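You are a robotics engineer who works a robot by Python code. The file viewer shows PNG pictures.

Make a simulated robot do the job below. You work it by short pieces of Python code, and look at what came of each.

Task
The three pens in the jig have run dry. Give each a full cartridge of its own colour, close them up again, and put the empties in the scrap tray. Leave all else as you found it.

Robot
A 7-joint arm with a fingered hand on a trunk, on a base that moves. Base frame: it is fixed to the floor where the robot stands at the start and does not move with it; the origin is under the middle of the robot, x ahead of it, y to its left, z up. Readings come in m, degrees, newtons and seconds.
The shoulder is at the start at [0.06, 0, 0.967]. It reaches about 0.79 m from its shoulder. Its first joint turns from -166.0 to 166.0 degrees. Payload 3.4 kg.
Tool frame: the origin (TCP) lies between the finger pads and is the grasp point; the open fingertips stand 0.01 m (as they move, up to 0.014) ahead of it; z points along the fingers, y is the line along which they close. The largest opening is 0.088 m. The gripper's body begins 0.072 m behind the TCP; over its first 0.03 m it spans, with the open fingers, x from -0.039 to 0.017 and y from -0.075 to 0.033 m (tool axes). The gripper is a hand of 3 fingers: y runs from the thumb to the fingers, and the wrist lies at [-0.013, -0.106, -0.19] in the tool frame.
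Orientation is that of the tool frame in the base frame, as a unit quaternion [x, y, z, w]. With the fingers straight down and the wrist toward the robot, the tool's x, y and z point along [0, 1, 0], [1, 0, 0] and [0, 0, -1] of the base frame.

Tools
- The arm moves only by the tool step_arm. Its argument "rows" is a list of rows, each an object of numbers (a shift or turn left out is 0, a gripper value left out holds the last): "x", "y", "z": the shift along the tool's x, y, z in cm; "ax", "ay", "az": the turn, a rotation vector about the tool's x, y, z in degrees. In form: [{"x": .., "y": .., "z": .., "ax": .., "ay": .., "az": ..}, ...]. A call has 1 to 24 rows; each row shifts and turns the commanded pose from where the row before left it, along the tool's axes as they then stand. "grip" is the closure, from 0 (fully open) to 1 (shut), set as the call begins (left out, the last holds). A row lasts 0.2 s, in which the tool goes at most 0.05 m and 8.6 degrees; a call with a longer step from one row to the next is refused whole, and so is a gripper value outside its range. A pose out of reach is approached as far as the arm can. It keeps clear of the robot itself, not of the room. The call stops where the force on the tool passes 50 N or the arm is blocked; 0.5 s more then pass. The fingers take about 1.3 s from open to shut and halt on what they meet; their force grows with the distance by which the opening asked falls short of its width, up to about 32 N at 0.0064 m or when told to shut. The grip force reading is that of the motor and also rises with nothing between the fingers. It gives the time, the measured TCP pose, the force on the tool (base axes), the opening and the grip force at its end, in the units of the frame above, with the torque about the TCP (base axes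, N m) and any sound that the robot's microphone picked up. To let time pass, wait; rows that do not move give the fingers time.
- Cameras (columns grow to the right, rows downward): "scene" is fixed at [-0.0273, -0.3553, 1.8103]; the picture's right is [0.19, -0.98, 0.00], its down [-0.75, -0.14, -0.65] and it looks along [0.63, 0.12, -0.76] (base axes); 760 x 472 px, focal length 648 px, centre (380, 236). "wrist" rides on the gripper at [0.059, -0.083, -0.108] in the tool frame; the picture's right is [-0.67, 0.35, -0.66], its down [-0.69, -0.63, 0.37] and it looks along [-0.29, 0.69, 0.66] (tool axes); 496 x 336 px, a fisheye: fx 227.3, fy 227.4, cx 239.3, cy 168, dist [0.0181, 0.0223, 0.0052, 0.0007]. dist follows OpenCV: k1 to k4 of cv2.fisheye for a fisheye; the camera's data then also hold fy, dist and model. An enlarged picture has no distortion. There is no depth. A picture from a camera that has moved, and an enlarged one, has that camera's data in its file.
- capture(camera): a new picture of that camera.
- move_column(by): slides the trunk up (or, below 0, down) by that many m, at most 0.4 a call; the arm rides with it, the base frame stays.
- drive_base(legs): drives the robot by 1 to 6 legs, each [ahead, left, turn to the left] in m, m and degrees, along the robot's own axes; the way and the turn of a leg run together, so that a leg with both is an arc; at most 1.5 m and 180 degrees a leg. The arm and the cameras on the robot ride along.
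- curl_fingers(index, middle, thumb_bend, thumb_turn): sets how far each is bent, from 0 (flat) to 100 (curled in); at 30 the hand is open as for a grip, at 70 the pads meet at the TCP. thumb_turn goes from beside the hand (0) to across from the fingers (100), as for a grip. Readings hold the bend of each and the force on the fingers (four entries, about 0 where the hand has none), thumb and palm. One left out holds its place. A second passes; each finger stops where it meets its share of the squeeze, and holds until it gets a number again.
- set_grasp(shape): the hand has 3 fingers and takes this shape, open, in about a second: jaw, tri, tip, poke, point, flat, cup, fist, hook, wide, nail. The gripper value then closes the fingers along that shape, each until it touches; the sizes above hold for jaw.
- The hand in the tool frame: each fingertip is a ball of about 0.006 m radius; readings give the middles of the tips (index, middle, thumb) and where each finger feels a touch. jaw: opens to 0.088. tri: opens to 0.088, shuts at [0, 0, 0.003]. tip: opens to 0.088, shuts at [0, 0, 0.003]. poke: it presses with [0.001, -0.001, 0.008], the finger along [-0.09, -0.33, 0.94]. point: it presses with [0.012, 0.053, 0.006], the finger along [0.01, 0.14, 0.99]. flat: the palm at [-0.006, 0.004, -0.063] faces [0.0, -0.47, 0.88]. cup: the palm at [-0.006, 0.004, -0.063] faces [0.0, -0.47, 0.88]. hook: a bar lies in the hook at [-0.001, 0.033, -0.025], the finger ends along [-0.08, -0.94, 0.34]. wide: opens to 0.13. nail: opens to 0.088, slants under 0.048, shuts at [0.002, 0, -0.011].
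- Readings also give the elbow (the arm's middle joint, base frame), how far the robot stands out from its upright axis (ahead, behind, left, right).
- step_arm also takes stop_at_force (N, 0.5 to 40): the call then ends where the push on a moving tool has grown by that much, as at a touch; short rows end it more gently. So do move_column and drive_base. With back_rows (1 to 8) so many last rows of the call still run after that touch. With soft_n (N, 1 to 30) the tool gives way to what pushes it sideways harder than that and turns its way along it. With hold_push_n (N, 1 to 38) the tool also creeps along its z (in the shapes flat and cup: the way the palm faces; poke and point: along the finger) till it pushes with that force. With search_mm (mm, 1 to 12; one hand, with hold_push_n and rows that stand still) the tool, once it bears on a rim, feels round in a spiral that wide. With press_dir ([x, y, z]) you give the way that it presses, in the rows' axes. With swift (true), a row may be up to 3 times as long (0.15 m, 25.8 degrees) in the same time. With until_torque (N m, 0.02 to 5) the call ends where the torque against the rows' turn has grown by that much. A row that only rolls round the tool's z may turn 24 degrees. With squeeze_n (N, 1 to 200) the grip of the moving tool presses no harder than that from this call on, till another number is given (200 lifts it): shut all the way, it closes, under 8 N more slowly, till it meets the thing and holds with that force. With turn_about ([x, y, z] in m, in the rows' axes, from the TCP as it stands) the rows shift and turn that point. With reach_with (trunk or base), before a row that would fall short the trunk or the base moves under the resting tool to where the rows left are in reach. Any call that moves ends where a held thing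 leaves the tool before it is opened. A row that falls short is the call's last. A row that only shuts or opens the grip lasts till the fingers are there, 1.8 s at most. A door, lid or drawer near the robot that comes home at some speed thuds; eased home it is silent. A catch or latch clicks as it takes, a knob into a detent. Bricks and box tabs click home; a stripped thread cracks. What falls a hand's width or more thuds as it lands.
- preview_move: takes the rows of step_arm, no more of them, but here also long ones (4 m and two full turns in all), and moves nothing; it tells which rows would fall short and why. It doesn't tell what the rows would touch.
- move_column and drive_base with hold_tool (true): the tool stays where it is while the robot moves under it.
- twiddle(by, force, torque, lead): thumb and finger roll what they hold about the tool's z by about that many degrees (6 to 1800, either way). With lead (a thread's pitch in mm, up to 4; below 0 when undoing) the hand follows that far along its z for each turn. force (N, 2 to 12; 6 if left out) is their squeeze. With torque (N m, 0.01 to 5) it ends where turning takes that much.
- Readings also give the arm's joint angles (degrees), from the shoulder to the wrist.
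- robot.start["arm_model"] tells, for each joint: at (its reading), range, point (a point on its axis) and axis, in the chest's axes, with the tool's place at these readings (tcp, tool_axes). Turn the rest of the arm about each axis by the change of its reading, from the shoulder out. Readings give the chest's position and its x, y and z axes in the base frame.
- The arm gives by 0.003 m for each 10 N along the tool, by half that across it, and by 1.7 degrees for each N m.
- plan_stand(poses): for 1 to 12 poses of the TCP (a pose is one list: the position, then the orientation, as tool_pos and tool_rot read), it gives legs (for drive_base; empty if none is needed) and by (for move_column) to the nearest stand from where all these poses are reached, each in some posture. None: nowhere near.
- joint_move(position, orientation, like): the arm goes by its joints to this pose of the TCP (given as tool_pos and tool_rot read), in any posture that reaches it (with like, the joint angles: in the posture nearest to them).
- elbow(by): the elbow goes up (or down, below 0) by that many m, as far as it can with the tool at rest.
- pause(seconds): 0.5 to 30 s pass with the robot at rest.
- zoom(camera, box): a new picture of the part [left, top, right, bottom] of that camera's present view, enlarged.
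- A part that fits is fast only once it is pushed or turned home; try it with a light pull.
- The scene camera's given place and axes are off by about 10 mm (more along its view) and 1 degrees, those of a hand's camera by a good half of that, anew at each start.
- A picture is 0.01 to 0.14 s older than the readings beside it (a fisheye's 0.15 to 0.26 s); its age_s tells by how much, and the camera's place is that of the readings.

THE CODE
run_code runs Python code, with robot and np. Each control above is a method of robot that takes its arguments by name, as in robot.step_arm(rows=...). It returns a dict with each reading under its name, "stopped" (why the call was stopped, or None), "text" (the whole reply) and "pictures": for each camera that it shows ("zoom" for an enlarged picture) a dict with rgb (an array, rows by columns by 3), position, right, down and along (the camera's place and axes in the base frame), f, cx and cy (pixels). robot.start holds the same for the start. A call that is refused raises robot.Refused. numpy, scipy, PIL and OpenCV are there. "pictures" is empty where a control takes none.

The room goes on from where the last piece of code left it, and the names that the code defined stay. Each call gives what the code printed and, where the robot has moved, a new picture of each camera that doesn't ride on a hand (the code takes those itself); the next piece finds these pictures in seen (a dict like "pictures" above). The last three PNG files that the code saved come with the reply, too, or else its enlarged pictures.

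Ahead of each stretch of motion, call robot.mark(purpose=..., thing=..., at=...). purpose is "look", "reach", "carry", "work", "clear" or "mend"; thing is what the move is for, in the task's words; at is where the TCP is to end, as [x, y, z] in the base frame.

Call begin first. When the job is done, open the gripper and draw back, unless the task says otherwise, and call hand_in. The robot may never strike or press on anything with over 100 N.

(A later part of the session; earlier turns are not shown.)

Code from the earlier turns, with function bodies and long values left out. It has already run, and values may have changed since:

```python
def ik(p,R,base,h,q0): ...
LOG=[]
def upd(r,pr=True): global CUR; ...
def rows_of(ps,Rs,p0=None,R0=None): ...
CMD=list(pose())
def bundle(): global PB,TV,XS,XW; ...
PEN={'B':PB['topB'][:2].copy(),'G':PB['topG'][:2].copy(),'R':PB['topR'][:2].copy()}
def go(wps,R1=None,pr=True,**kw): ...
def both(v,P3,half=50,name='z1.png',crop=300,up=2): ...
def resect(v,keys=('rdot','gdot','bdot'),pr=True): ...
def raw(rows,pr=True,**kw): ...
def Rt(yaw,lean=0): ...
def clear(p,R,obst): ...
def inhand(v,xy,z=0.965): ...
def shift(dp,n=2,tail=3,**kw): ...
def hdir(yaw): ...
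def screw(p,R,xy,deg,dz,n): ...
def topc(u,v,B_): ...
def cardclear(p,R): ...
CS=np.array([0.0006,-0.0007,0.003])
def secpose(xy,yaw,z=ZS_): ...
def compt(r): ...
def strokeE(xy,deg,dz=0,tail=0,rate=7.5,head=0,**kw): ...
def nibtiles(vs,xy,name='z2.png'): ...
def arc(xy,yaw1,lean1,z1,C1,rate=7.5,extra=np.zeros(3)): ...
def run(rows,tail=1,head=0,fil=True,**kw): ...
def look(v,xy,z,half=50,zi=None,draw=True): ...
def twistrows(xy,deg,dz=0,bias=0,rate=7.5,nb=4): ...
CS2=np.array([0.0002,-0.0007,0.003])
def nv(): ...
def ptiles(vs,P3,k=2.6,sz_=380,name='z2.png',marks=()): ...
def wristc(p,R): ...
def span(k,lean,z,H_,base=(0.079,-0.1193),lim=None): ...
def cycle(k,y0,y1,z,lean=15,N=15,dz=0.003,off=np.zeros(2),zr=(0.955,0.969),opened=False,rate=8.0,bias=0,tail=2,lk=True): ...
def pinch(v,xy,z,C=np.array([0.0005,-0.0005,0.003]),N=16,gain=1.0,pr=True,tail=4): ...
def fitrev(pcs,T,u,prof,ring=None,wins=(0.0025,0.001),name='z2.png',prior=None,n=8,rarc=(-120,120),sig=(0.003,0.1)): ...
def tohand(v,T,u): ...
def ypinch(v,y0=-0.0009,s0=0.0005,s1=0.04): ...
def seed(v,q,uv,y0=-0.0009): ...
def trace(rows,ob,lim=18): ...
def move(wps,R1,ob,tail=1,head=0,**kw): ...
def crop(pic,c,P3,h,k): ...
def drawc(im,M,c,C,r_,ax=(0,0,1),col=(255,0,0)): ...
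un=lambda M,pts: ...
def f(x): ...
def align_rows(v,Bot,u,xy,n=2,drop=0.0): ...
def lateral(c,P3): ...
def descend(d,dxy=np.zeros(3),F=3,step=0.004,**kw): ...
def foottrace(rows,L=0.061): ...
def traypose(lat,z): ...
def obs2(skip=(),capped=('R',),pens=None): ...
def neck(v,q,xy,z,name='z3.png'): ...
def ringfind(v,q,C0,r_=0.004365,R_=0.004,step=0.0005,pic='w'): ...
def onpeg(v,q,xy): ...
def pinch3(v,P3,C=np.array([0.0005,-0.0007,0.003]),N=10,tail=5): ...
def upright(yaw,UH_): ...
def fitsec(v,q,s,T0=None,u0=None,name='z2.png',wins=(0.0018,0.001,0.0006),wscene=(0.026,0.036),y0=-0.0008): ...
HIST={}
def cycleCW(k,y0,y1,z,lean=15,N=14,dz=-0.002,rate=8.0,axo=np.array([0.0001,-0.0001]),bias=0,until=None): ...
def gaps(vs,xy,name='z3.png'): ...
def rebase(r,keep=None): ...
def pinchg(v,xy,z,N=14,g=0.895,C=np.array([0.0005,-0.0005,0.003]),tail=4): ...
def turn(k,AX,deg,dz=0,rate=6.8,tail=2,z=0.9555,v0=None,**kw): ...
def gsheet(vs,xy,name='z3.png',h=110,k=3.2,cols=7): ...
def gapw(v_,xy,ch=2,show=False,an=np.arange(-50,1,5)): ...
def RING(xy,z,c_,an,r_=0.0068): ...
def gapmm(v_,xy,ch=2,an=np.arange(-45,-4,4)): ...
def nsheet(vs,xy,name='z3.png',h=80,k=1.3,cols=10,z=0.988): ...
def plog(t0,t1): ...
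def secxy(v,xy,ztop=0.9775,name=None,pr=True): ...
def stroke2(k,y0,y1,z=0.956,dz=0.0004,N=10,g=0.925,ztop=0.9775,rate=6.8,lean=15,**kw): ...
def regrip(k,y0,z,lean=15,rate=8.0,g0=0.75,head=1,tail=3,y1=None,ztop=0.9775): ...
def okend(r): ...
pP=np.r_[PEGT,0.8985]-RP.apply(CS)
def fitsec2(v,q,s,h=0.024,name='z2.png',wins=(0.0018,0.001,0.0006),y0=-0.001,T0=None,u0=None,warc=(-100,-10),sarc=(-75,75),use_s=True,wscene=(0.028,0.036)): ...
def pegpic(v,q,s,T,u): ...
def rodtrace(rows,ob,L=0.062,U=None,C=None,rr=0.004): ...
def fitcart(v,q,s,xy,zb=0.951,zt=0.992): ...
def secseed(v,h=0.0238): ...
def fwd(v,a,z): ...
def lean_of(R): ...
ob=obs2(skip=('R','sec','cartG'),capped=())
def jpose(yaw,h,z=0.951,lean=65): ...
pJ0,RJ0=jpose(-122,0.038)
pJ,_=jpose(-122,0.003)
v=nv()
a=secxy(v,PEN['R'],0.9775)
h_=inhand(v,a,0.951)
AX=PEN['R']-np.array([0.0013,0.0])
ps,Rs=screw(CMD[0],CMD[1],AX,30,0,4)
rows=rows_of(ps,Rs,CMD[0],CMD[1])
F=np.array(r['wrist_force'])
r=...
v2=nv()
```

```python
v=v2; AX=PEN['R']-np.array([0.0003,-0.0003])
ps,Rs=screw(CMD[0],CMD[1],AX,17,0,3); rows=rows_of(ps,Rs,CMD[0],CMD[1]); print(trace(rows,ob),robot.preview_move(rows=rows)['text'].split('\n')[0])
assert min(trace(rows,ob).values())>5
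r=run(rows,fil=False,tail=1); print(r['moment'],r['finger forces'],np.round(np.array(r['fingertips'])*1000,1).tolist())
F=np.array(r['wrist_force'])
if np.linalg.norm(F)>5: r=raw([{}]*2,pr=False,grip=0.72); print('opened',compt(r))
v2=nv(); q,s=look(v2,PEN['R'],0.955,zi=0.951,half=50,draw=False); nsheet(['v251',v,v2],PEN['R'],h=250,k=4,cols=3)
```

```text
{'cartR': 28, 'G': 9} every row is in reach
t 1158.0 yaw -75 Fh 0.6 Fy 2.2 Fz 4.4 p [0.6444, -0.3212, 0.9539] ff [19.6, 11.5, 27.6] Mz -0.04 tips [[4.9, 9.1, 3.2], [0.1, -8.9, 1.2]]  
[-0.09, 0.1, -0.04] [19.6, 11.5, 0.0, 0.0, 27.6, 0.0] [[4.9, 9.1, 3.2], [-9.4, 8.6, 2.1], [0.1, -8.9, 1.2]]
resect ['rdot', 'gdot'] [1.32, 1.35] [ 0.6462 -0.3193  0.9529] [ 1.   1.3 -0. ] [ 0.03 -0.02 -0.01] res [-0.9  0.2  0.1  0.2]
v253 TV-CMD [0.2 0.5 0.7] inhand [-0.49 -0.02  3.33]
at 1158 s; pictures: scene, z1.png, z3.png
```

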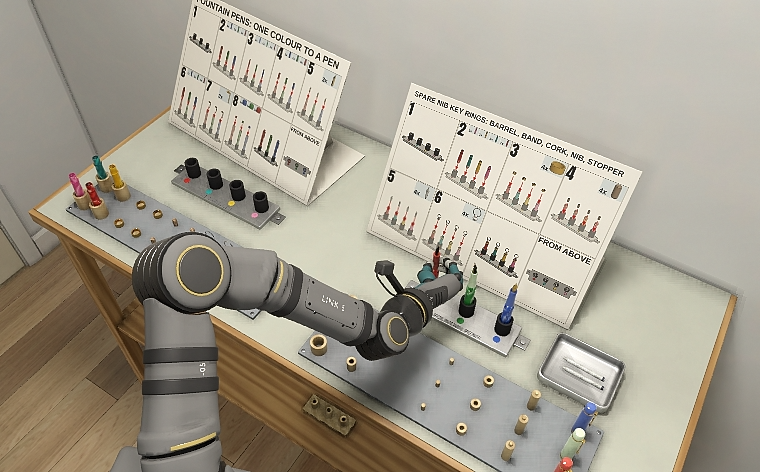

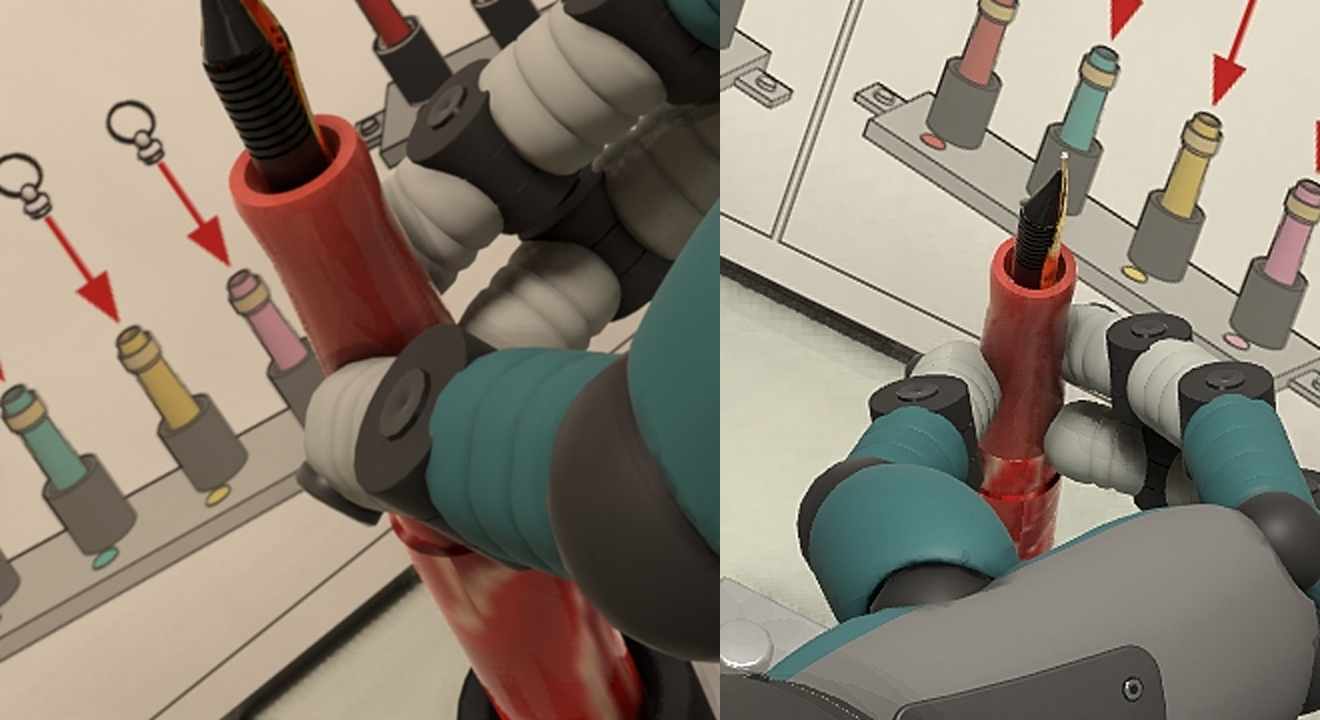

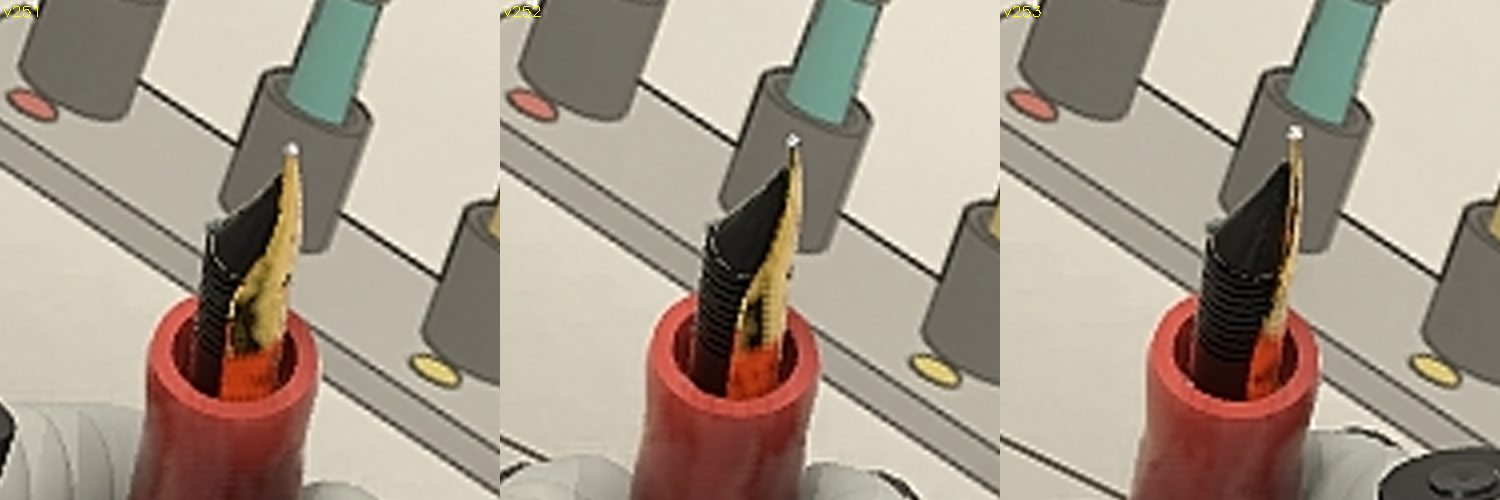

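```python
ob=obs2(skip=('R','sec','cartG'),capped=())
q0=np.array([-10,60,-57,75,11,50,97.])
for y in (-121,-130,-140,-150,-160):
    R_=Rt(y,15); p_=np.r_[PEN['R'],0.956]-R_.apply(CS); q0,e=ik(p_,R_,(0.0797,-0.1185,0),1.0904,q0)
    print(y,cardclear(p_,R_),sorted(clear(p_,R_,ob).items(),key=lambda t:t[1])[:1],np.round(q0),round(e,2))
q0=np.array(LOG[[i for i,L_ in enumerate(LOG) if L_.get('clock')==1110.5][0]-1]['joint angles'],float); print(q0)
for y in (15,24,30,36,42):
    R_=Rt(y,15); p_=np.r_[PEN['R'],0.956]-R_.apply(CS); q0,e=ik(p_,R_,(0.0797,-0.1185,0),1.0904,q0)
    print(y,cardclear(p_,R_),sorted(clear(p_,R_,ob).items(),key=lambda t:t[1])[:2],np.round(q0),round(e,2))
```

```text
-121 110 [('G', 24)] [-21.  63. -58.  66.  10.  67. 108.] 0.0
-130 100 [('G', 28)] [-17.  67. -58.  56.  12.  77. 115.] 0.0
-140 90 [('G', 34)] [-11.  72. -57.  43.  14.  89. 124.] 0.0
-150 82 [('G', 40)] [  3.  81. -53.  14.  15. 107. 135.] 2.08
-160 76 [('G', 47)] [  4.  81. -53.  14.  18. 111. 143.] 18.08
[ 54.5  63.9  33.   44.8  10.4  70.  -61.8]
15 89 [('G', 16), ('B', 53)] [ 54.  52.  33.  67.  14.  51. -53.] 0.0
24 88 [('G', 11), ('B', 45)] [ 52.  57.  34.  58.  12.  60. -58.] 0.0
30 86 [('G', 8), ('B', 43)] [ 50.  61.  34.  51.  10.  67. -62.] 0.0
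36 85 [('G', 5), ('B', 43)] [ 47.  66.  34.  42.   9.  74. -65.] 0.0
42 85 [('G', 4), ('B', 47)] [ 42.  72.  34.  28.   7.  84. -68.] 0.0
at 1158 s; pictures: none, as the robot has not moved
```

```python
CMD[0]=CMD[0]+[0,0.0002,0]
RS0=Rt(-128,15); pS0=np.r_[PEN['R'],0.962]-0.038*hdir(-122); RR=Rt(-136,15); pR=np.r_[PEN['R'],0.956]-RR.apply(CS2)
robot.mark(purpose='reach',thing='grip section of the red pen',at=pR.round(4).tolist())
r=move([CMD[0]-0.022*hdir(-85)+[0,0,0.002],pS0],RS0,ob,head=2,tail=0,grip=0.68,blend=0.015,step=0.012,rspan=(0.05,1))
r=upd(robot.set_grasp(shape='tip'),False); print(compt(r))
r=move([pR-0.012*hdir(-136)+[0,0,0.001],pR],RR,ob,head=2,tail=4,grip=0.74,blend=0.01,step=0.012,rspan=(0,0.7))
v=nv(); q,s=look(v,PEN['R'],0.96,zi=0.956,draw=False); a=secxy(v,PEN['R'],0.9775); print(fwd(v,a,0.956))
```

```text
rows 13 {'G': 9} every row is in reach
t 1163.3 yaw -128 Fh -0.4 Fy 0.2 Fz 0.7 p [0.6158, -0.2997, 0.9606] ff [0.1, 0.0, 0.1] Mz 0.0 tips [[5.5, 20.6, 3.5], [-0.1, -20.9, 2.5]]  
   reading-cmd [-0.9 -1.2 -1.4] [ 0.04  0.27 -0.06]
t 1164.2 yaw -128 Fh -0.2 Fy 0.3 Fz -0.8 p [0.6159, -0.2997, 0.9606] ff [0.0, 0.1, 0.0] Mz 0.0 tips [[-0.3, 48.4, 1.8], [0.1, -49.1, 0.1]]  
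rows 5 {'G': 31} every row is in reach
t 1167.9 yaw -136 Fh -0.1 Fy 0.1 Fz 0.1 p [0.6471, -0.3187, 0.9582] ff [0.1, 0.0, 0.1] Mz 0.02 tips [[0.4, 17.1, 4.0], [-0.1, -17.9, 2.4]]  
   reading-cmd [-0.6 -0.3 -0.6] [-0.03 -0.1  -0.09]
resect ['gdot'] [1.36] [ 0.6468 -0.3174  0.9587] [-0.6  1.3 -0.2] [ 0.03  0.01 -0.02] res [0.7 0.9]
v254 TV-CMD [-0.8  1.1 -0.1] inhand [ 1.55 -0.63  3.17]
v254 ring lat 0.27 along -0.08
(np.float64(1.32), np.float64(0.15))
at 1168 s; pictures: scene, z1.png
```

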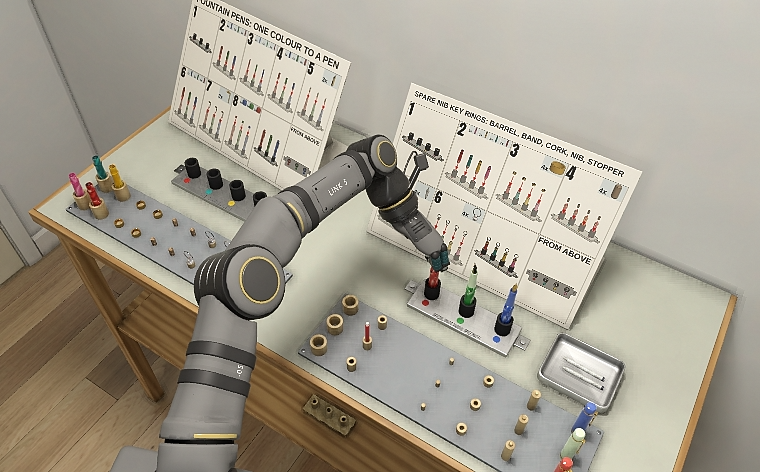

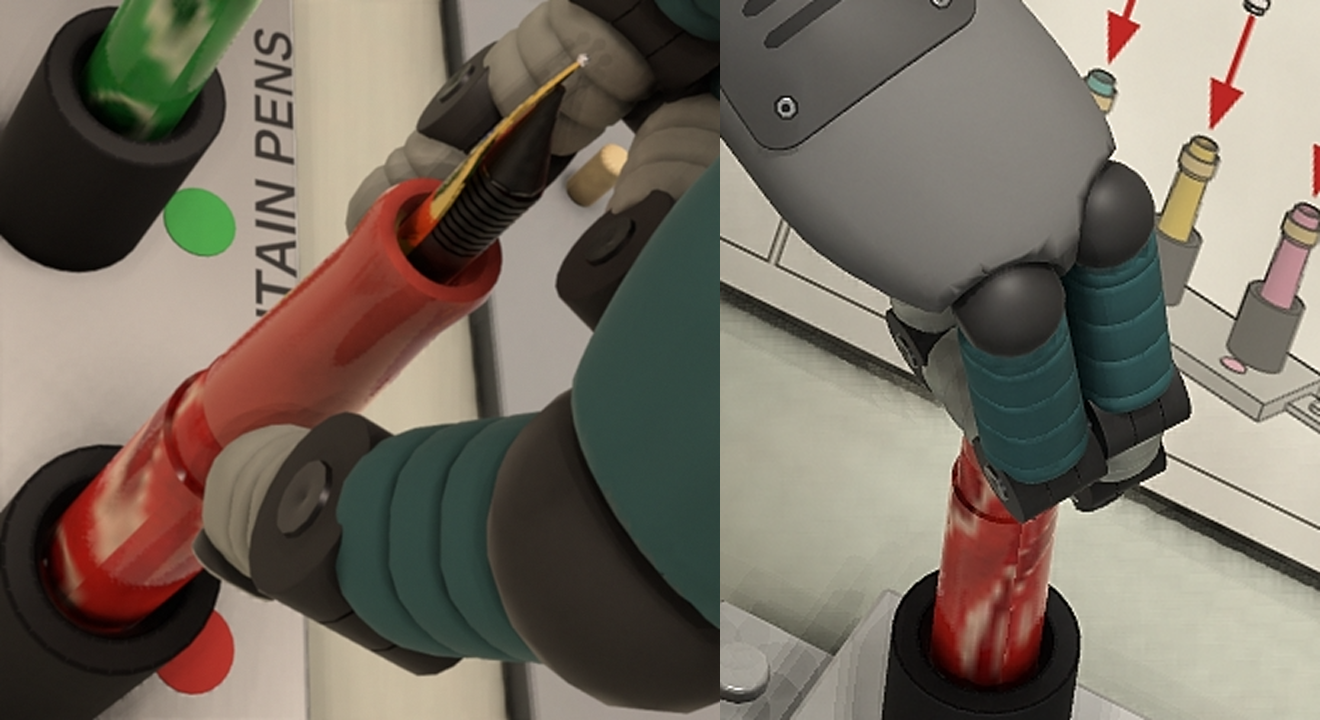

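```python
robot.mark(purpose='work',thing='grip section of the red pen',at=(np.r_[PEN['R'],0.956]-Rt(26,15).apply(CS)).round(4).tolist())
r=shift(0.0008*hdir(-136),n=1,tail=5,pr=False,grip=0.96,squeeze_n=12); print(compt(r))
v=nv(); q,s=look(v,PEN['R'],0.96,zi=0.956,draw=False); a=secxy(v,PEN['R'],0.9775); fw=fwd(v,a,0.956); print(fw)
F=np.array(r.get('mean force') or r['wrist_force'])
if np.linalg.norm(F[:2])<2 and abs(fw[0])<0.9:
    AX=(a+PEN['R'])/2-(TV[v][0]-CMD[0])[:2]+F[:2]*0.0004
    r,v2=turn('R',AX,162,dz=0.0004,rate=7.4,z=0.956,v0=v,until_torque=0.06)
```

```text
t 1169.9 yaw -136 Fh -0.3 Fy 0.5 Fz -0.1 p [0.6487, -0.3185, 0.9576] ff [10.1, 0.0, 9.7] Mz 0.02 tips [[2.0, 10.3, 2.5], [0.6, -9.9, 1.2]]  
resect ['gdot'] [1.36] [ 0.648  -0.3179  0.9581] [-0.4  1.  -0.3] [ 0.03  0.01 -0.02] res [0.4 0.8]
v255 TV-CMD [-0.2  1.1 -0.7] inhand [ 0.57 -0.2   2.28]
v255 ring lat 0.51 along 0.03
(np.float64(0.36), np.float64(0.65))
t 1175.4 yaw 26 Fh 1.3 Fy 0.4 Fz -0.2 p [0.6512, -0.3213, 0.9583] ff [11.1, 0.0, 10.9] Mz -0.01 tips [[2.1, 9.4, 3.1], [2.6, -10.2, 1.3]]  
resect ['rdot', 'gdot'] [1.35, 1.35] [ 0.6505 -0.3208  0.9588] [ 0.4  0.6 -0.1] [ 0.02 -0.01 -0.04] res [ 1.4 -0.2 -1.5 -0.1]
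v256 TV-CMD [ 1.   0.4 -0.3] inhand [ 1.87 -0.47  3.4 ]
at 1175 s; pictures: scene, z1.png, z2.png
```

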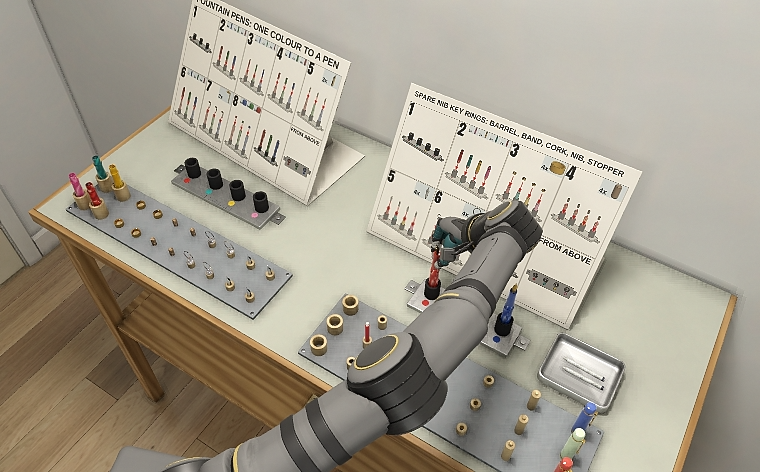

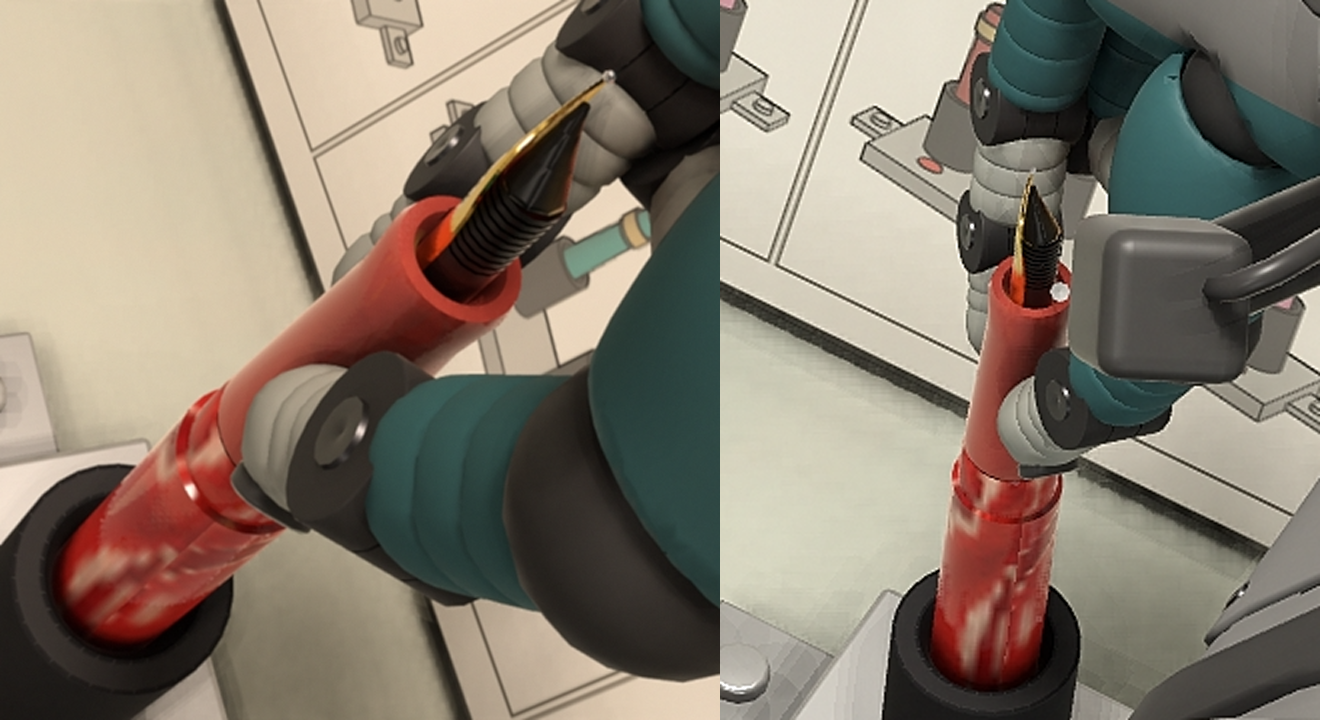

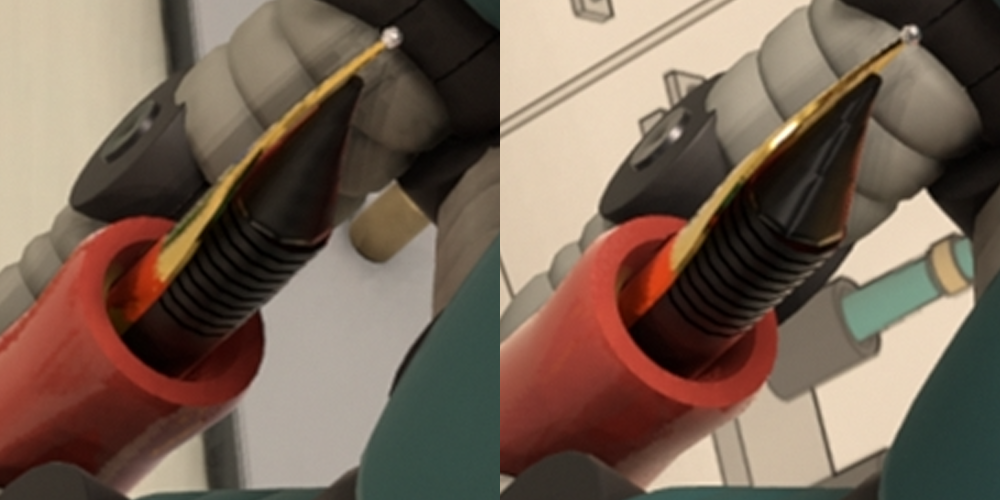

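```python
for i in range(4):
    r,v2=stroke2('R',-136,26,z=0.9562,ztop=0.9779+0.0003*i,dz=0.0004,N=10,g=0.94,rate=7.4)
    if r is None or not okend(r): print('HALT'); break
nibtiles([x for p_ in HIST['R'][-2:] for x in p_],PEN['R']); gaps([p_[1] for p_ in HIST['R'][-5:]],PEN['R'])
```

```text
t 1181.3 yaw -136 Fh -0.3 Fy 0.3 Fz 0.6 p [0.6493, -0.3198, 0.9602] ff [0.0, 0.0, 0.0] Mz 0.01 tips [[-0.2, 16.8, 2.6], [0.6, -16.5, 1.5]]  
   reading-cmd [ 1.6 -1.4  1.2] [-0.1  -0.18  0.17]
resect ['gdot'] [1.35] [ 0.6495 -0.3191  0.9591] [ 1.   0.2 -0.6] [ 0.01 -0.03  0.01] res [-0.8  0.4]
v257 TV-CMD [ 1.4 -0.4 -0.2] inhand [-1.47  0.07  2.56]
v257 ring lat 0.77 along 0.01
shift [-1.5  0.4  0. ] t 1182.9 yaw -136 Fh -0.1 Fy 0.8 Fz 0.2 p [0.6469, -0.3198, 0.9581] ff [9.0, 0.1, 7.7] Mz 0.01 tips [[0.6, 9.0, 3.8], [0.6, -11.5, 2.0]]   gap 0.0091 gf 10.0
t 1188.0 yaw 26 Fh 0.3 Fy 1.9 Fz 0.5 p [0.65, -0.3209, 0.9587] ff [10.5, 0.0, 7.7] Mz -0.01 tips [[0.6, 9.0, 3.8], [1.3, -11.0, 1.8]]  
resect ['rdot', 'gdot'] [1.35, 1.33] [ 0.6501 -0.3197  0.9594] [0.3 0.8 0.2] [ 0.03 -0.01 -0.06] res [ 1.9 -0.8 -2.1  0.3]
v258 TV-CMD [ 0.5 -0.1 -0.2] inhand [ 0.63 -0.58  3.52]
t 1193.9 yaw -136 Fh -0.1 Fy 0.2 Fz 0.8 p [0.6485, -0.3204, 0.9583] ff [0.1, 0.1, 0.0] Mz -0.02 tips [[0.0, 17.5, 2.7], [0.3, -18.5, 3.3]]  
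   reading-cmd [ 0.8 -2.  -0.7] [-0.14 -0.28  0.18]
resect ['gdot'] [1.35] [ 0.6487 -0.3198  0.9583] [ 0.8 -0.1 -0.4] [ 0.   -0.02  0.01] res [-0.7  0.2]
v259 TV-CMD [ 0.9 -1.  -0.6] inhand [-1.26 -0.93  1.82]
v259 ring lat 0.64 along 0.18
shift [-0.8  1.2  0. ] t 1195.2 yaw -136 Fh 0.2 Fy 0.0 Fz 0.1 p [0.6477, -0.3185, 0.9601] ff [9.3, 0.0, 9.7] Mz 0.01 tips [[0.4, 8.7, 3.2], [-0.2, -10.2, 2.1]]   gap 0.0085 gf 9.6
t 1200.3 yaw 26 Fh 0.5 Fy -1.5 Fz 0.6 p [0.649, -0.3205, 0.9599] ff [8.8, 0.1, 10.5] Mz 0.03 tips [[0.4, 8.7, 3.2], [0.9, -9.7, 1.9]]  
resect ['rdot', 'gdot'] [1.35, 1.34] [ 0.65   -0.3195  0.9598] [0.3 0.8 0.2] [ 0.03 -0.01 -0.08] res [ 2.4 -0.9 -2.5  0.4]
v260 TV-CMD [ 0.2 -0.1  0.7] inhand [ 0.29 -0.57  3.81]
t 1206.3 yaw -136 Fh 0.6 Fy 0.4 Fz 0.5 p [0.6485, -0.3197, 0.9587] ff [0.1, 0.0, 0.1] Mz 0.0 tips [[0.7, 17.2, 2.6], [0.0, -18.0, 3.1]]  
   reading-cmd [ 0.8 -1.3 -0.3] [ 0.3 -0.1  0.2]
resect ['gdot'] [1.35] [ 0.6482 -0.3191  0.959 ] [-0.2  0.3 -0. ] [ 0.01  0.   -0.01] res [0.2 0.2]
v261 TV-CMD [ 0.4 -0.4  0. ] inhand [-0.6  -0.78  2.75]
v261 ring lat 0.18 along 0.86
shift [-0.5  0.8  0. ] t 1208.3 yaw -136 Fh -0.1 Fy 0.4 Fz -0.1 p [0.6485, -0.3194, 0.9589] ff [8.4, 0.0, 7.7] Mz -0.01 tips [[1.5, 9.4, 3.0], [0.4, -10.5, 1.5]]   gap 0.0095 gf 9.8
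t 1213.4 yaw 26 Fh 1.7 Fy 1.7 Fz 0.4 p [0.6505, -0.3218, 0.9597] ff [9.3, 0.0, 7.7] Mz -0.02 tips [[1.6, 9.0, 2.9], [0.9, -11.1, 2.4]]  
resect ['rdot', 'gdot'] [1.33, 1.33] [ 0.6499 -0.3195  0.9598] [-0.1  1.1 -0. ] [ 0.04 -0.01 -0.09] res [ 2.6 -0.9 -3.1  0.4]
v262 TV-CMD [ 0.1 -0.1  0.4] inhand [ 0.3  -0.53  3.78]
t 1219.3 yaw -136 Fh 0.4 Fy 0.5 Fz 0.4 p [0.6483, -0.3202, 0.9591] ff [0.1, 0.1, 0.0] Mz 0.02 tips [[-0.6, 17.2, 4.4], [0.3, -17.5, 1.3]]  
   reading-cmd [ 0.6 -1.8  0.1] [-0.26  0.01  0.14]
resect ['gdot'] [1.35] [ 0.6481 -0.3198  0.9589] [ 0.3  0.1 -0.2] [ 0.01 -0.01  0.  ] res [-0.2  0.2]
v263 TV-CMD [ 0.3 -1.  -0.2] inhand [-1.   -1.43  2.53]
v263 ring lat 0.36 along 0.50
shift [-0.3  1.5  0. ] t 1220.9 yaw -136 Fh -0.3 Fy 1.0 Fz 0.0 p [0.6481, -0.3198, 0.9591] ff [9.4, 0.1, 8.4] Mz 0.0 tips [[3.7, 7.1, 3.7], [-0.5, -10.9, 1.6]]   gap 0.0057 gf 6.4
t 1226.1 yaw 26 Fh 2.5 Fy 0.9 Fz 2.7 p [0.651, -0.3217, 0.9599] ff [10.3, 0.1, 9.2] Mz 0.03 tips [[0.6, 8.3, 3.2], [0.9, -11.6, 2.3]]  
resect ['rdot', 'gdot'] [1.35, 1.34] [ 0.6509 -0.3196  0.9598] [0.7 0.9 0.1] [ 0.03 -0.02 -0.05] res [ 1.6 -0.6 -1.6  0. ]
v264 TV-CMD [ 1.1 -0.3  0.4] inhand [ 0.78 -1.41  3.9 ]
at 1226 s; pictures: scene, z1.png, z2.png, z3.png
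```

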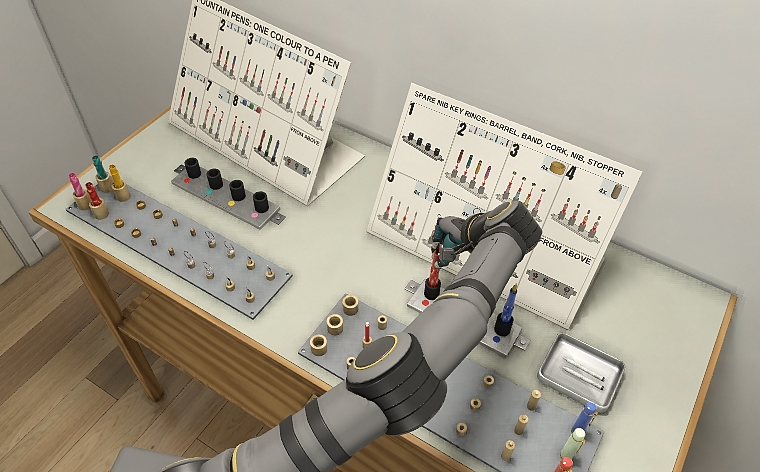

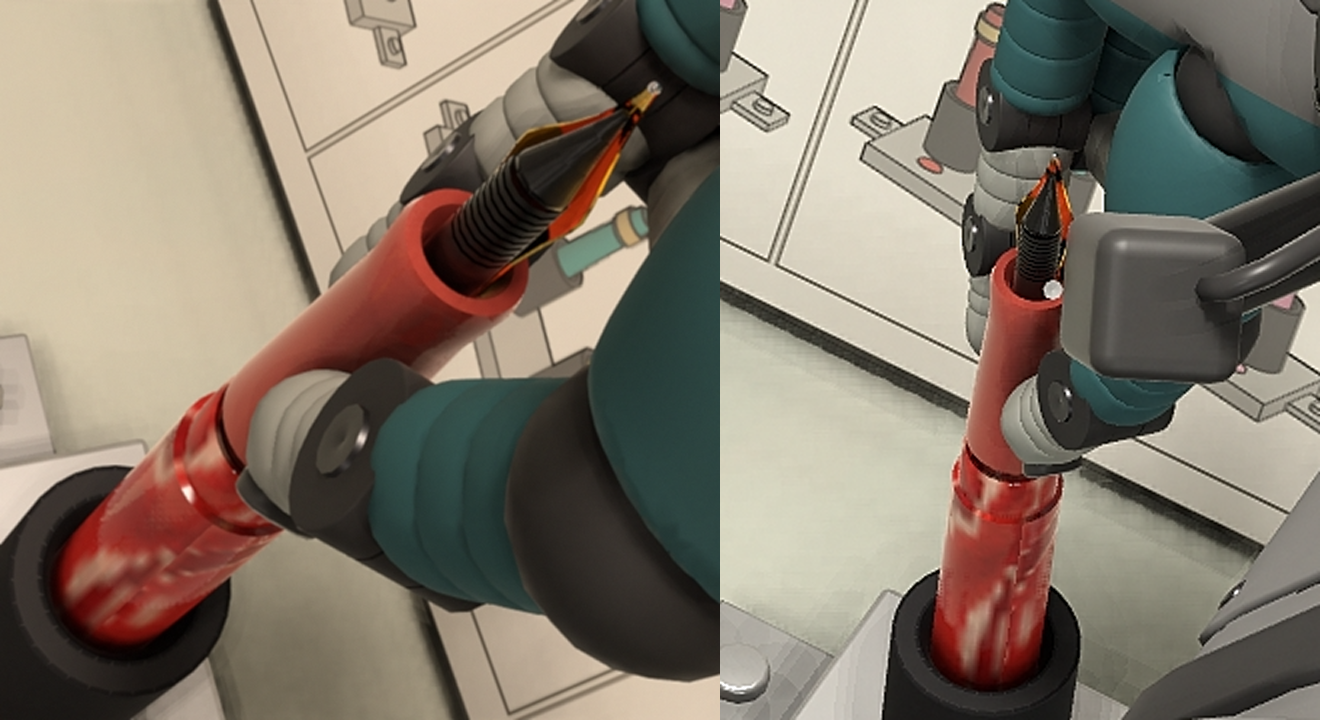

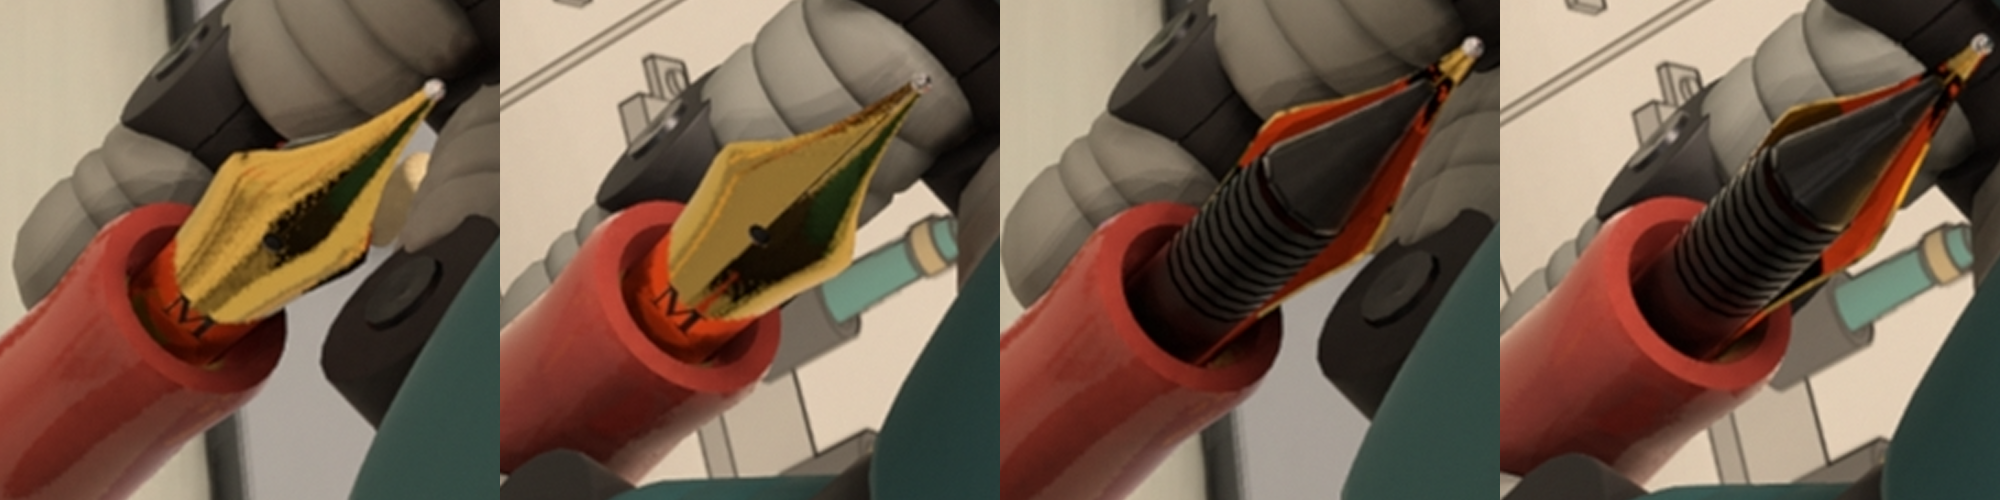

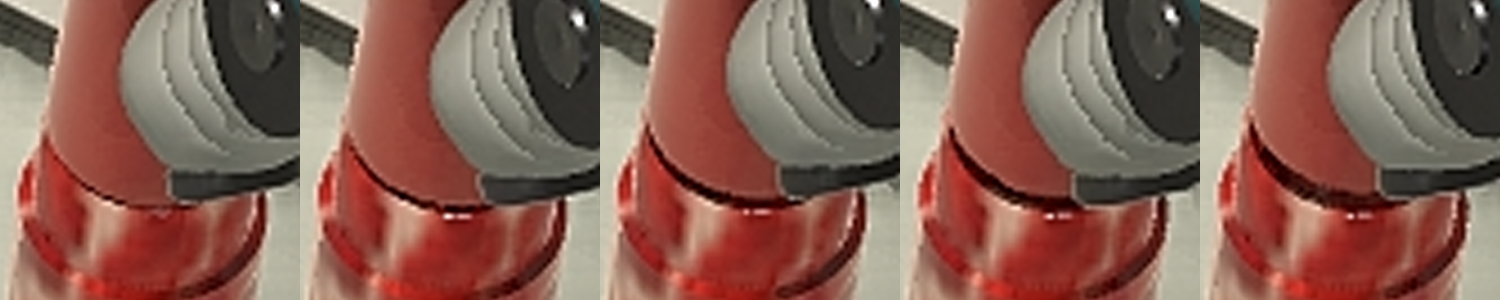

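```python
for i in range(4):
    r,v2=stroke2('R',-136,26,z=0.9566+0.0003*i,ztop=0.9792+0.0003*i,dz=0.0005 if i<3 else 0.0035,N=10,g=0.94,rate=7.4)
    if r is None or not okend(r): print('HALT'); break
nibtiles([x for p_ in HIST['R'][-2:] for x in p_],PEN['R']); gaps([p_[1] for p_ in HIST['R'][-5:]],PEN['R'])
```

```text
t 1232.0 yaw -136 Fh 0.3 Fy -0.3 Fz -0.3 p [0.6491, -0.3208, 0.9585] ff [0.1, 0.0, 0.0] Mz 0.02 tips [[-0.2, 17.1, 3.4], [-0.5, -17.3, 1.8]]  
   reading-cmd [ 1.4 -2.4 -0.9] [-0.31 -0.09  0.14]
resect ['gdot'] [1.34] [ 0.6492 -0.3203  0.9587] [ 0.8 -0.4 -0.3] [-0.01 -0.02  0.01] res [-0.7 -0.1]
v265 TV-CMD [ 1.2 -1.4 -0.5] inhand [-1.93 -0.91  1.66]
v265 ring lat 0.25 along 0.50
shift [-1.5  2.   0. ] t 1233.6 yaw -136 Fh 0.1 Fy 0.5 Fz 0.1 p [0.6485, -0.3189, 0.9595] ff [8.9, 0.0, 7.7] Mz -0.01 tips [[1.0, 9.4, 2.6], [-0.3, -11.3, 2.3]]   gap 0.0102 gf 9.7
t 1238.7 yaw 26 Fh 2.6 Fy -0.1 Fz -0.5 p [0.65, -0.3204, 0.9589] ff [9.1, 0.0, 8.4] Mz -0.03 tips [[1.0, 9.4, 2.6], [1.2, -10.4, 2.3]]  
resect ['rdot', 'gdot'] [1.36, 1.34] [ 0.6507 -0.3194  0.9595] [0.9 0.7 0.2] [ 0.03 -0.02 -0.05] res [ 1.8 -0.6 -1.6  0. ]
v266 TV-CMD [ 1.1 -0.2 -0.1] inhand [ 0.7  -1.23  3.19]
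t 1244.6 yaw -136 Fh -0.8 Fy -0.5 Fz 0.6 p [0.6482, -0.3198, 0.9588] ff [0.0, 0.0, 0.0] Mz 0.0 tips [[0.1, 16.7, 3.6], [0.0, -17.9, 2.5]]  
   reading-cmd [ 0.5 -1.4 -0.9] [-0.21  0.11  0.03]
resect ['gdot'] [1.35] [ 0.6492 -0.3202  0.9591] [ 1.  -0.8 -0.2] [-0.01 -0.03  0.02] res [-0.9 -0.4]
v267 TV-CMD [ 1.4 -1.5 -0.5] inhand [-1.89 -0.86  1.75]
v267 ring lat 0.63 along 0.40
shift [-1.3  1.6  0. ] t 1246.1 yaw -136 Fh -0.1 Fy 1.0 Fz 0.1 p [0.6472, -0.3191, 0.9593] ff [8.8, 0.1, 7.6] Mz -0.02 tips [[1.3, 8.4, 2.1], [0.0, -11.0, 2.3]]   gap 0.0101 gf 10.2
t 1251.3 yaw 26 Fh -1.4 Fy 1.2 Fz 2.2 p [0.6503, -0.323, 0.9602] ff [9.7, 0.0, 8.6] Mz -0.01 tips [[1.3, 8.4, 2.1], [0.8, -10.9, 1.5]]  
resect ['rdot', 'gdot'] [1.35, 1.34] [ 0.6501 -0.3199  0.9596] [ 0.3  0.7 -0.2] [ 0.02 -0.01 -0.01] res [ 0.3  0.1 -0.5 -0.4]
v268 TV-CMD [ 0.6 -0.6 -0.2] inhand [ 0.9  -0.54  3.09]
t 1257.2 yaw -136 Fh -0.4 Fy 0.1 Fz -0.3 p [0.6482, -0.3209, 0.9587] ff [0.0, 0.0, 0.0] Mz 0.01 tips [[0.2, 17.0, 3.8], [0.5, -17.1, 2.3]]  
   reading-cmd [ 0.5 -2.5 -1.3] [ 0.06 -0.13  0.08]
resect ['gdot'] [1.35] [ 0.6489 -0.3208  0.9593] [ 0.9 -0.8 -0.2] [-0.02 -0.02  0.02] res [-0.8 -0.4]
v269 TV-CMD [ 1.  -1.9 -0.5] inhand [-2.01 -1.53  1.59]
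v269 ring lat 0.81 along 0.79
shift [-0.9  2.   0. ] t 1258.8 yaw -136 Fh -0.1 Fy 0.8 Fz 0.4 p [0.6475, -0.3198, 0.9607] ff [9.6, 0.0, 8.4] Mz -0.01 tips [[2.4, 9.0, 3.9], [-0.3, -11.6, 2.1]]   gap 0.0075 gf 9.8
t 1264.2 yaw 26 Fh -1.6 Fy 2.7 Fz 0.5 p [0.6488, -0.322, 0.9597] ff [9.8, 0.1, 8.7] Mz -0.04 tips [[3.5, 8.4, 3.8], [-0.1, -10.2, 2.2]]  
resect ['rdot', 'gdot'] [1.35, 1.35] [ 0.6502 -0.3201  0.9597] [ 0.6  0.6 -0.1] [ 0.01 -0.01  0.  ] res [-0.   0.2  0.  -0.6]
v270 TV-CMD [ 0.5 -0.9 -0.3] inhand [ 1.19 -0.52  2.95]
t 1270.1 yaw -136 Fh 0.0 Fy 0.0 Fz -0.1 p [0.6473, -0.3196, 0.9587] ff [0.0, 0.1, 0.1] Mz -0.01 tips [[0.2, 17.3, 4.1], [-0.1, -17.3, 1.9]]  
   reading-cmd [-0.4 -1.2 -1.6] [-0.21 -0.27 -0.19]
resect ['gdot'] [1.35] [ 0.6488 -0.3193  0.9585] [ 1.3  0.1 -0.8] [ 0.01 -0.04  0.02] res [-1.1  0.5]
v271 TV-CMD [ 1.2 -0.7 -1.5] inhand [-0.72 -0.53  0.86]
v271 ring lat 0.42 along 0.84
shift [-1.   0.9  0. ] t 1271.7 yaw -136 Fh 0.3 Fy 0.2 Fz -0.1 p [0.6476, -0.3194, 0.9576] ff [4.4, 0.0, 3.7] Mz 0.02 tips [[0.7, 9.0, 3.6], [0.5, -13.4, 1.8]]   gap 0.0108 gf 4.3
t 1276.8 yaw 26 Fh 1.1 Fy 2.4 Fz 0.4 p [0.6501, -0.3223, 0.9614] ff [10.3, 0.1, 8.1] Mz -0.01 tips [[1.8, 7.7, 2.9], [1.0, -11.3, 2.5]]  
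resect ['rdot', 'gdot'] [1.36, 1.34] [ 0.6502 -0.3199  0.962 ] [ 0.   0.8 -0.2] [ 0.04 -0.01 -0.08] res [ 2.6 -0.4 -3.   0.1]
v272 TV-CMD [ 0.6 -0.5 -0.9] inhand [ 0.54 -0.58  4.83]
at 1277 s; pictures: scene, z1.png, z2.png, z3.png
```

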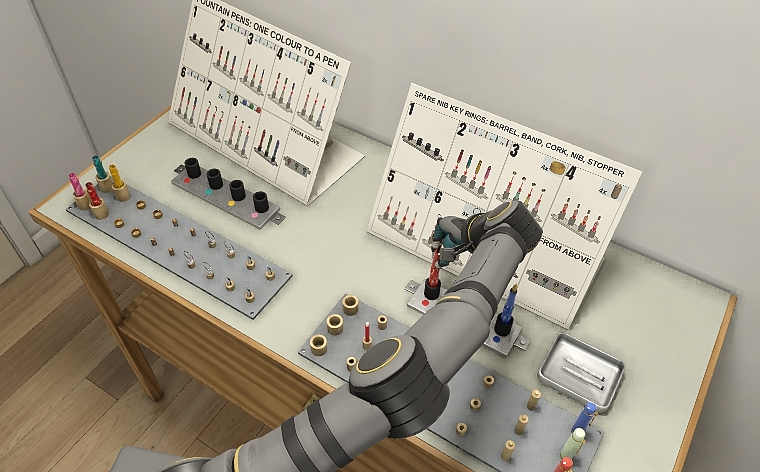

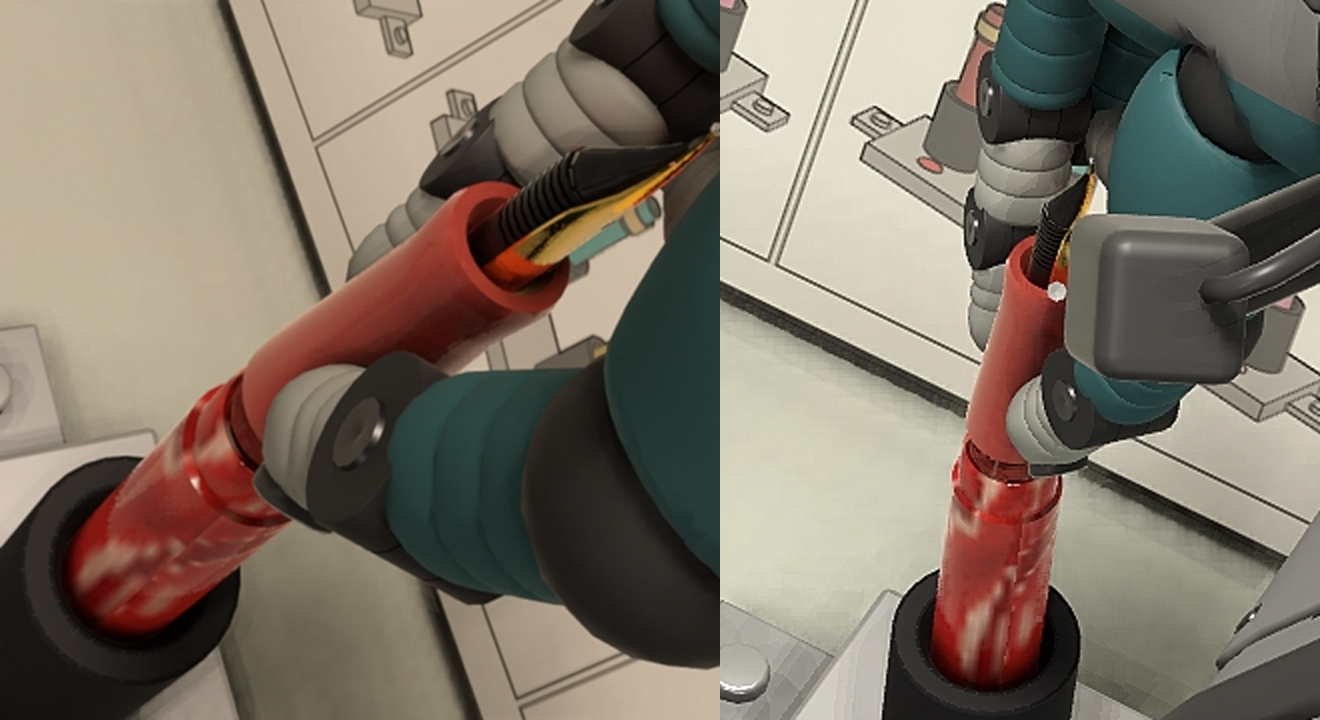

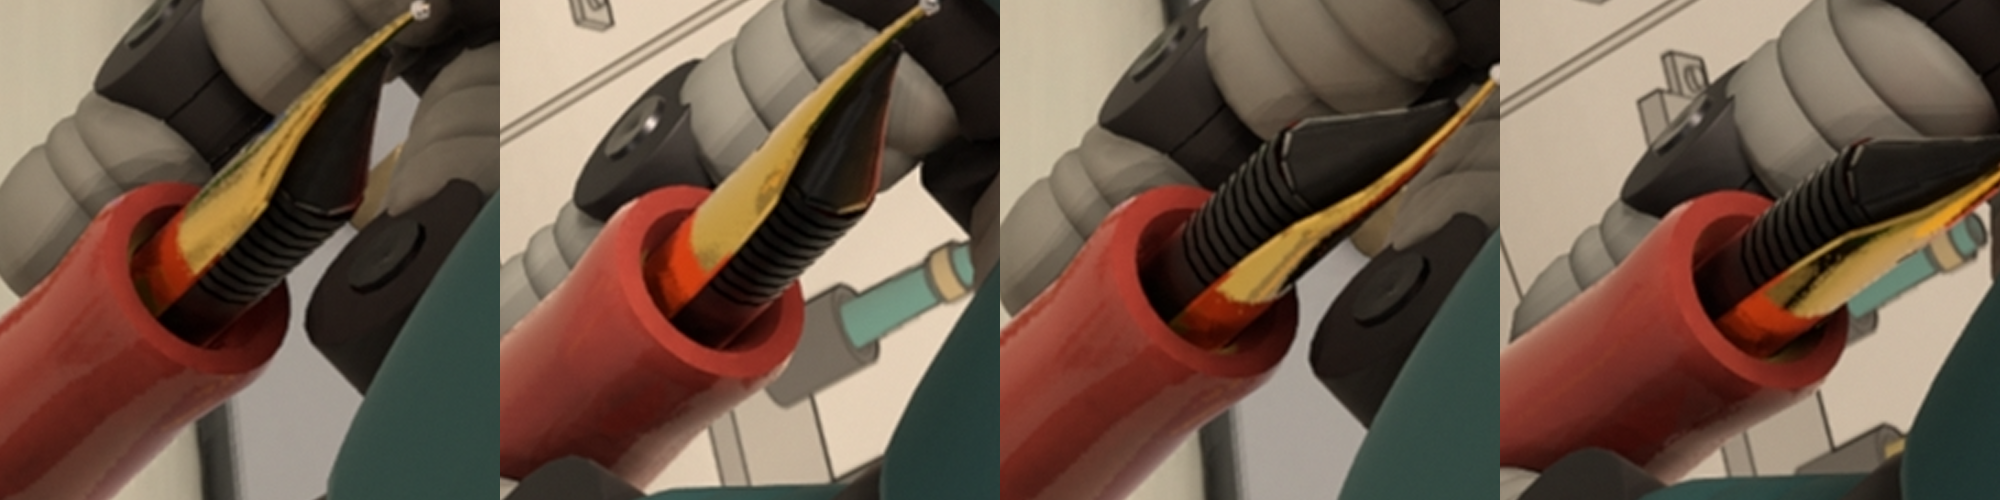

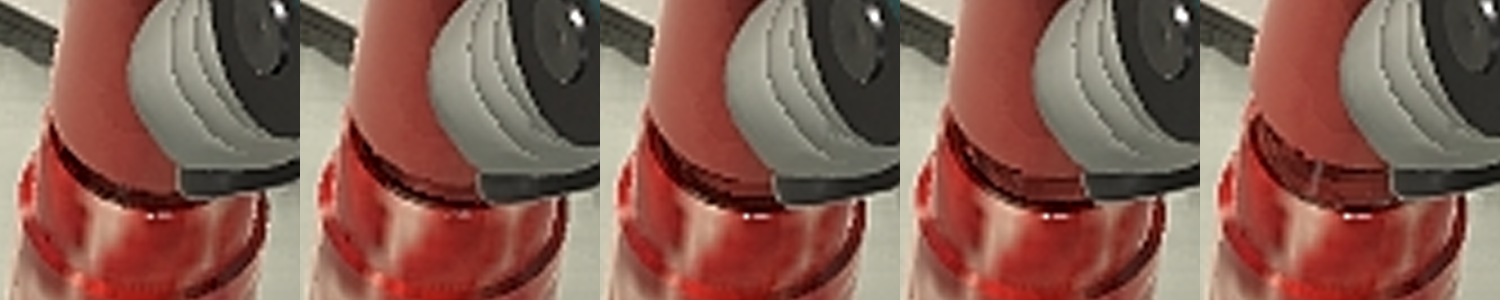

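```python
robot.mark(purpose='carry',thing='grip section of the red pen',at=(pP-[0,0,0.021]).round(4).tolist())
d=0.0010*hdir(26-90)+0.0008*hdir(26)
r=go([CMD[0]+d+[0,0,0.004],CMD[0]+d+[0,0,0.027]],step=0.008,blend=0.002,pr=False,grip=1.0,squeeze_n=7.5); print(compt(r))
v=nv(); q,s=both(v,np.r_[PEN['R'],0.972],half=50); resect(v)
T0,u0=secseed(v,0.0235); T,u=fitsec2(v,q,s,h=0.0235,warc=(-100,-30),T0=T0+[0,-0.0015,0],u0=u0,wins=(0.0022,0.0014,0.0008,0.0005),use_s=False)
```

```text
t 1278.4 yaw 26 Fh 0.1 Fy -0.5 Fz -0.6 p [0.6505, -0.3202, 0.9883] ff [6.9, 0.1, 7.0] Mz -0.01 tips [[2.2, 7.4, 3.7], [0.0, -11.6, 1.7]]  
resect ['rdot', 'gdot'] [1.34, 1.34] [ 0.6501 -0.3189  0.9887] [-0.2  0.5 -0.4] [ 0.02  0.   -0.  ] res [-0.1  0.6 -0.3 -0.7]
top [ 0.6466 -0.3196  1.0116] bottom [ 0.6459 -0.3179  0.9687] tilt [ 0.9 -2.3] n 73 inl 51 hand [  6.8  -3.3 -21.9] [ 0.218  0.    -0.976] at pinch [ 1.2 -3.3  3. ]
at 1278 s; pictures: scene, z1.png, z2.png
```

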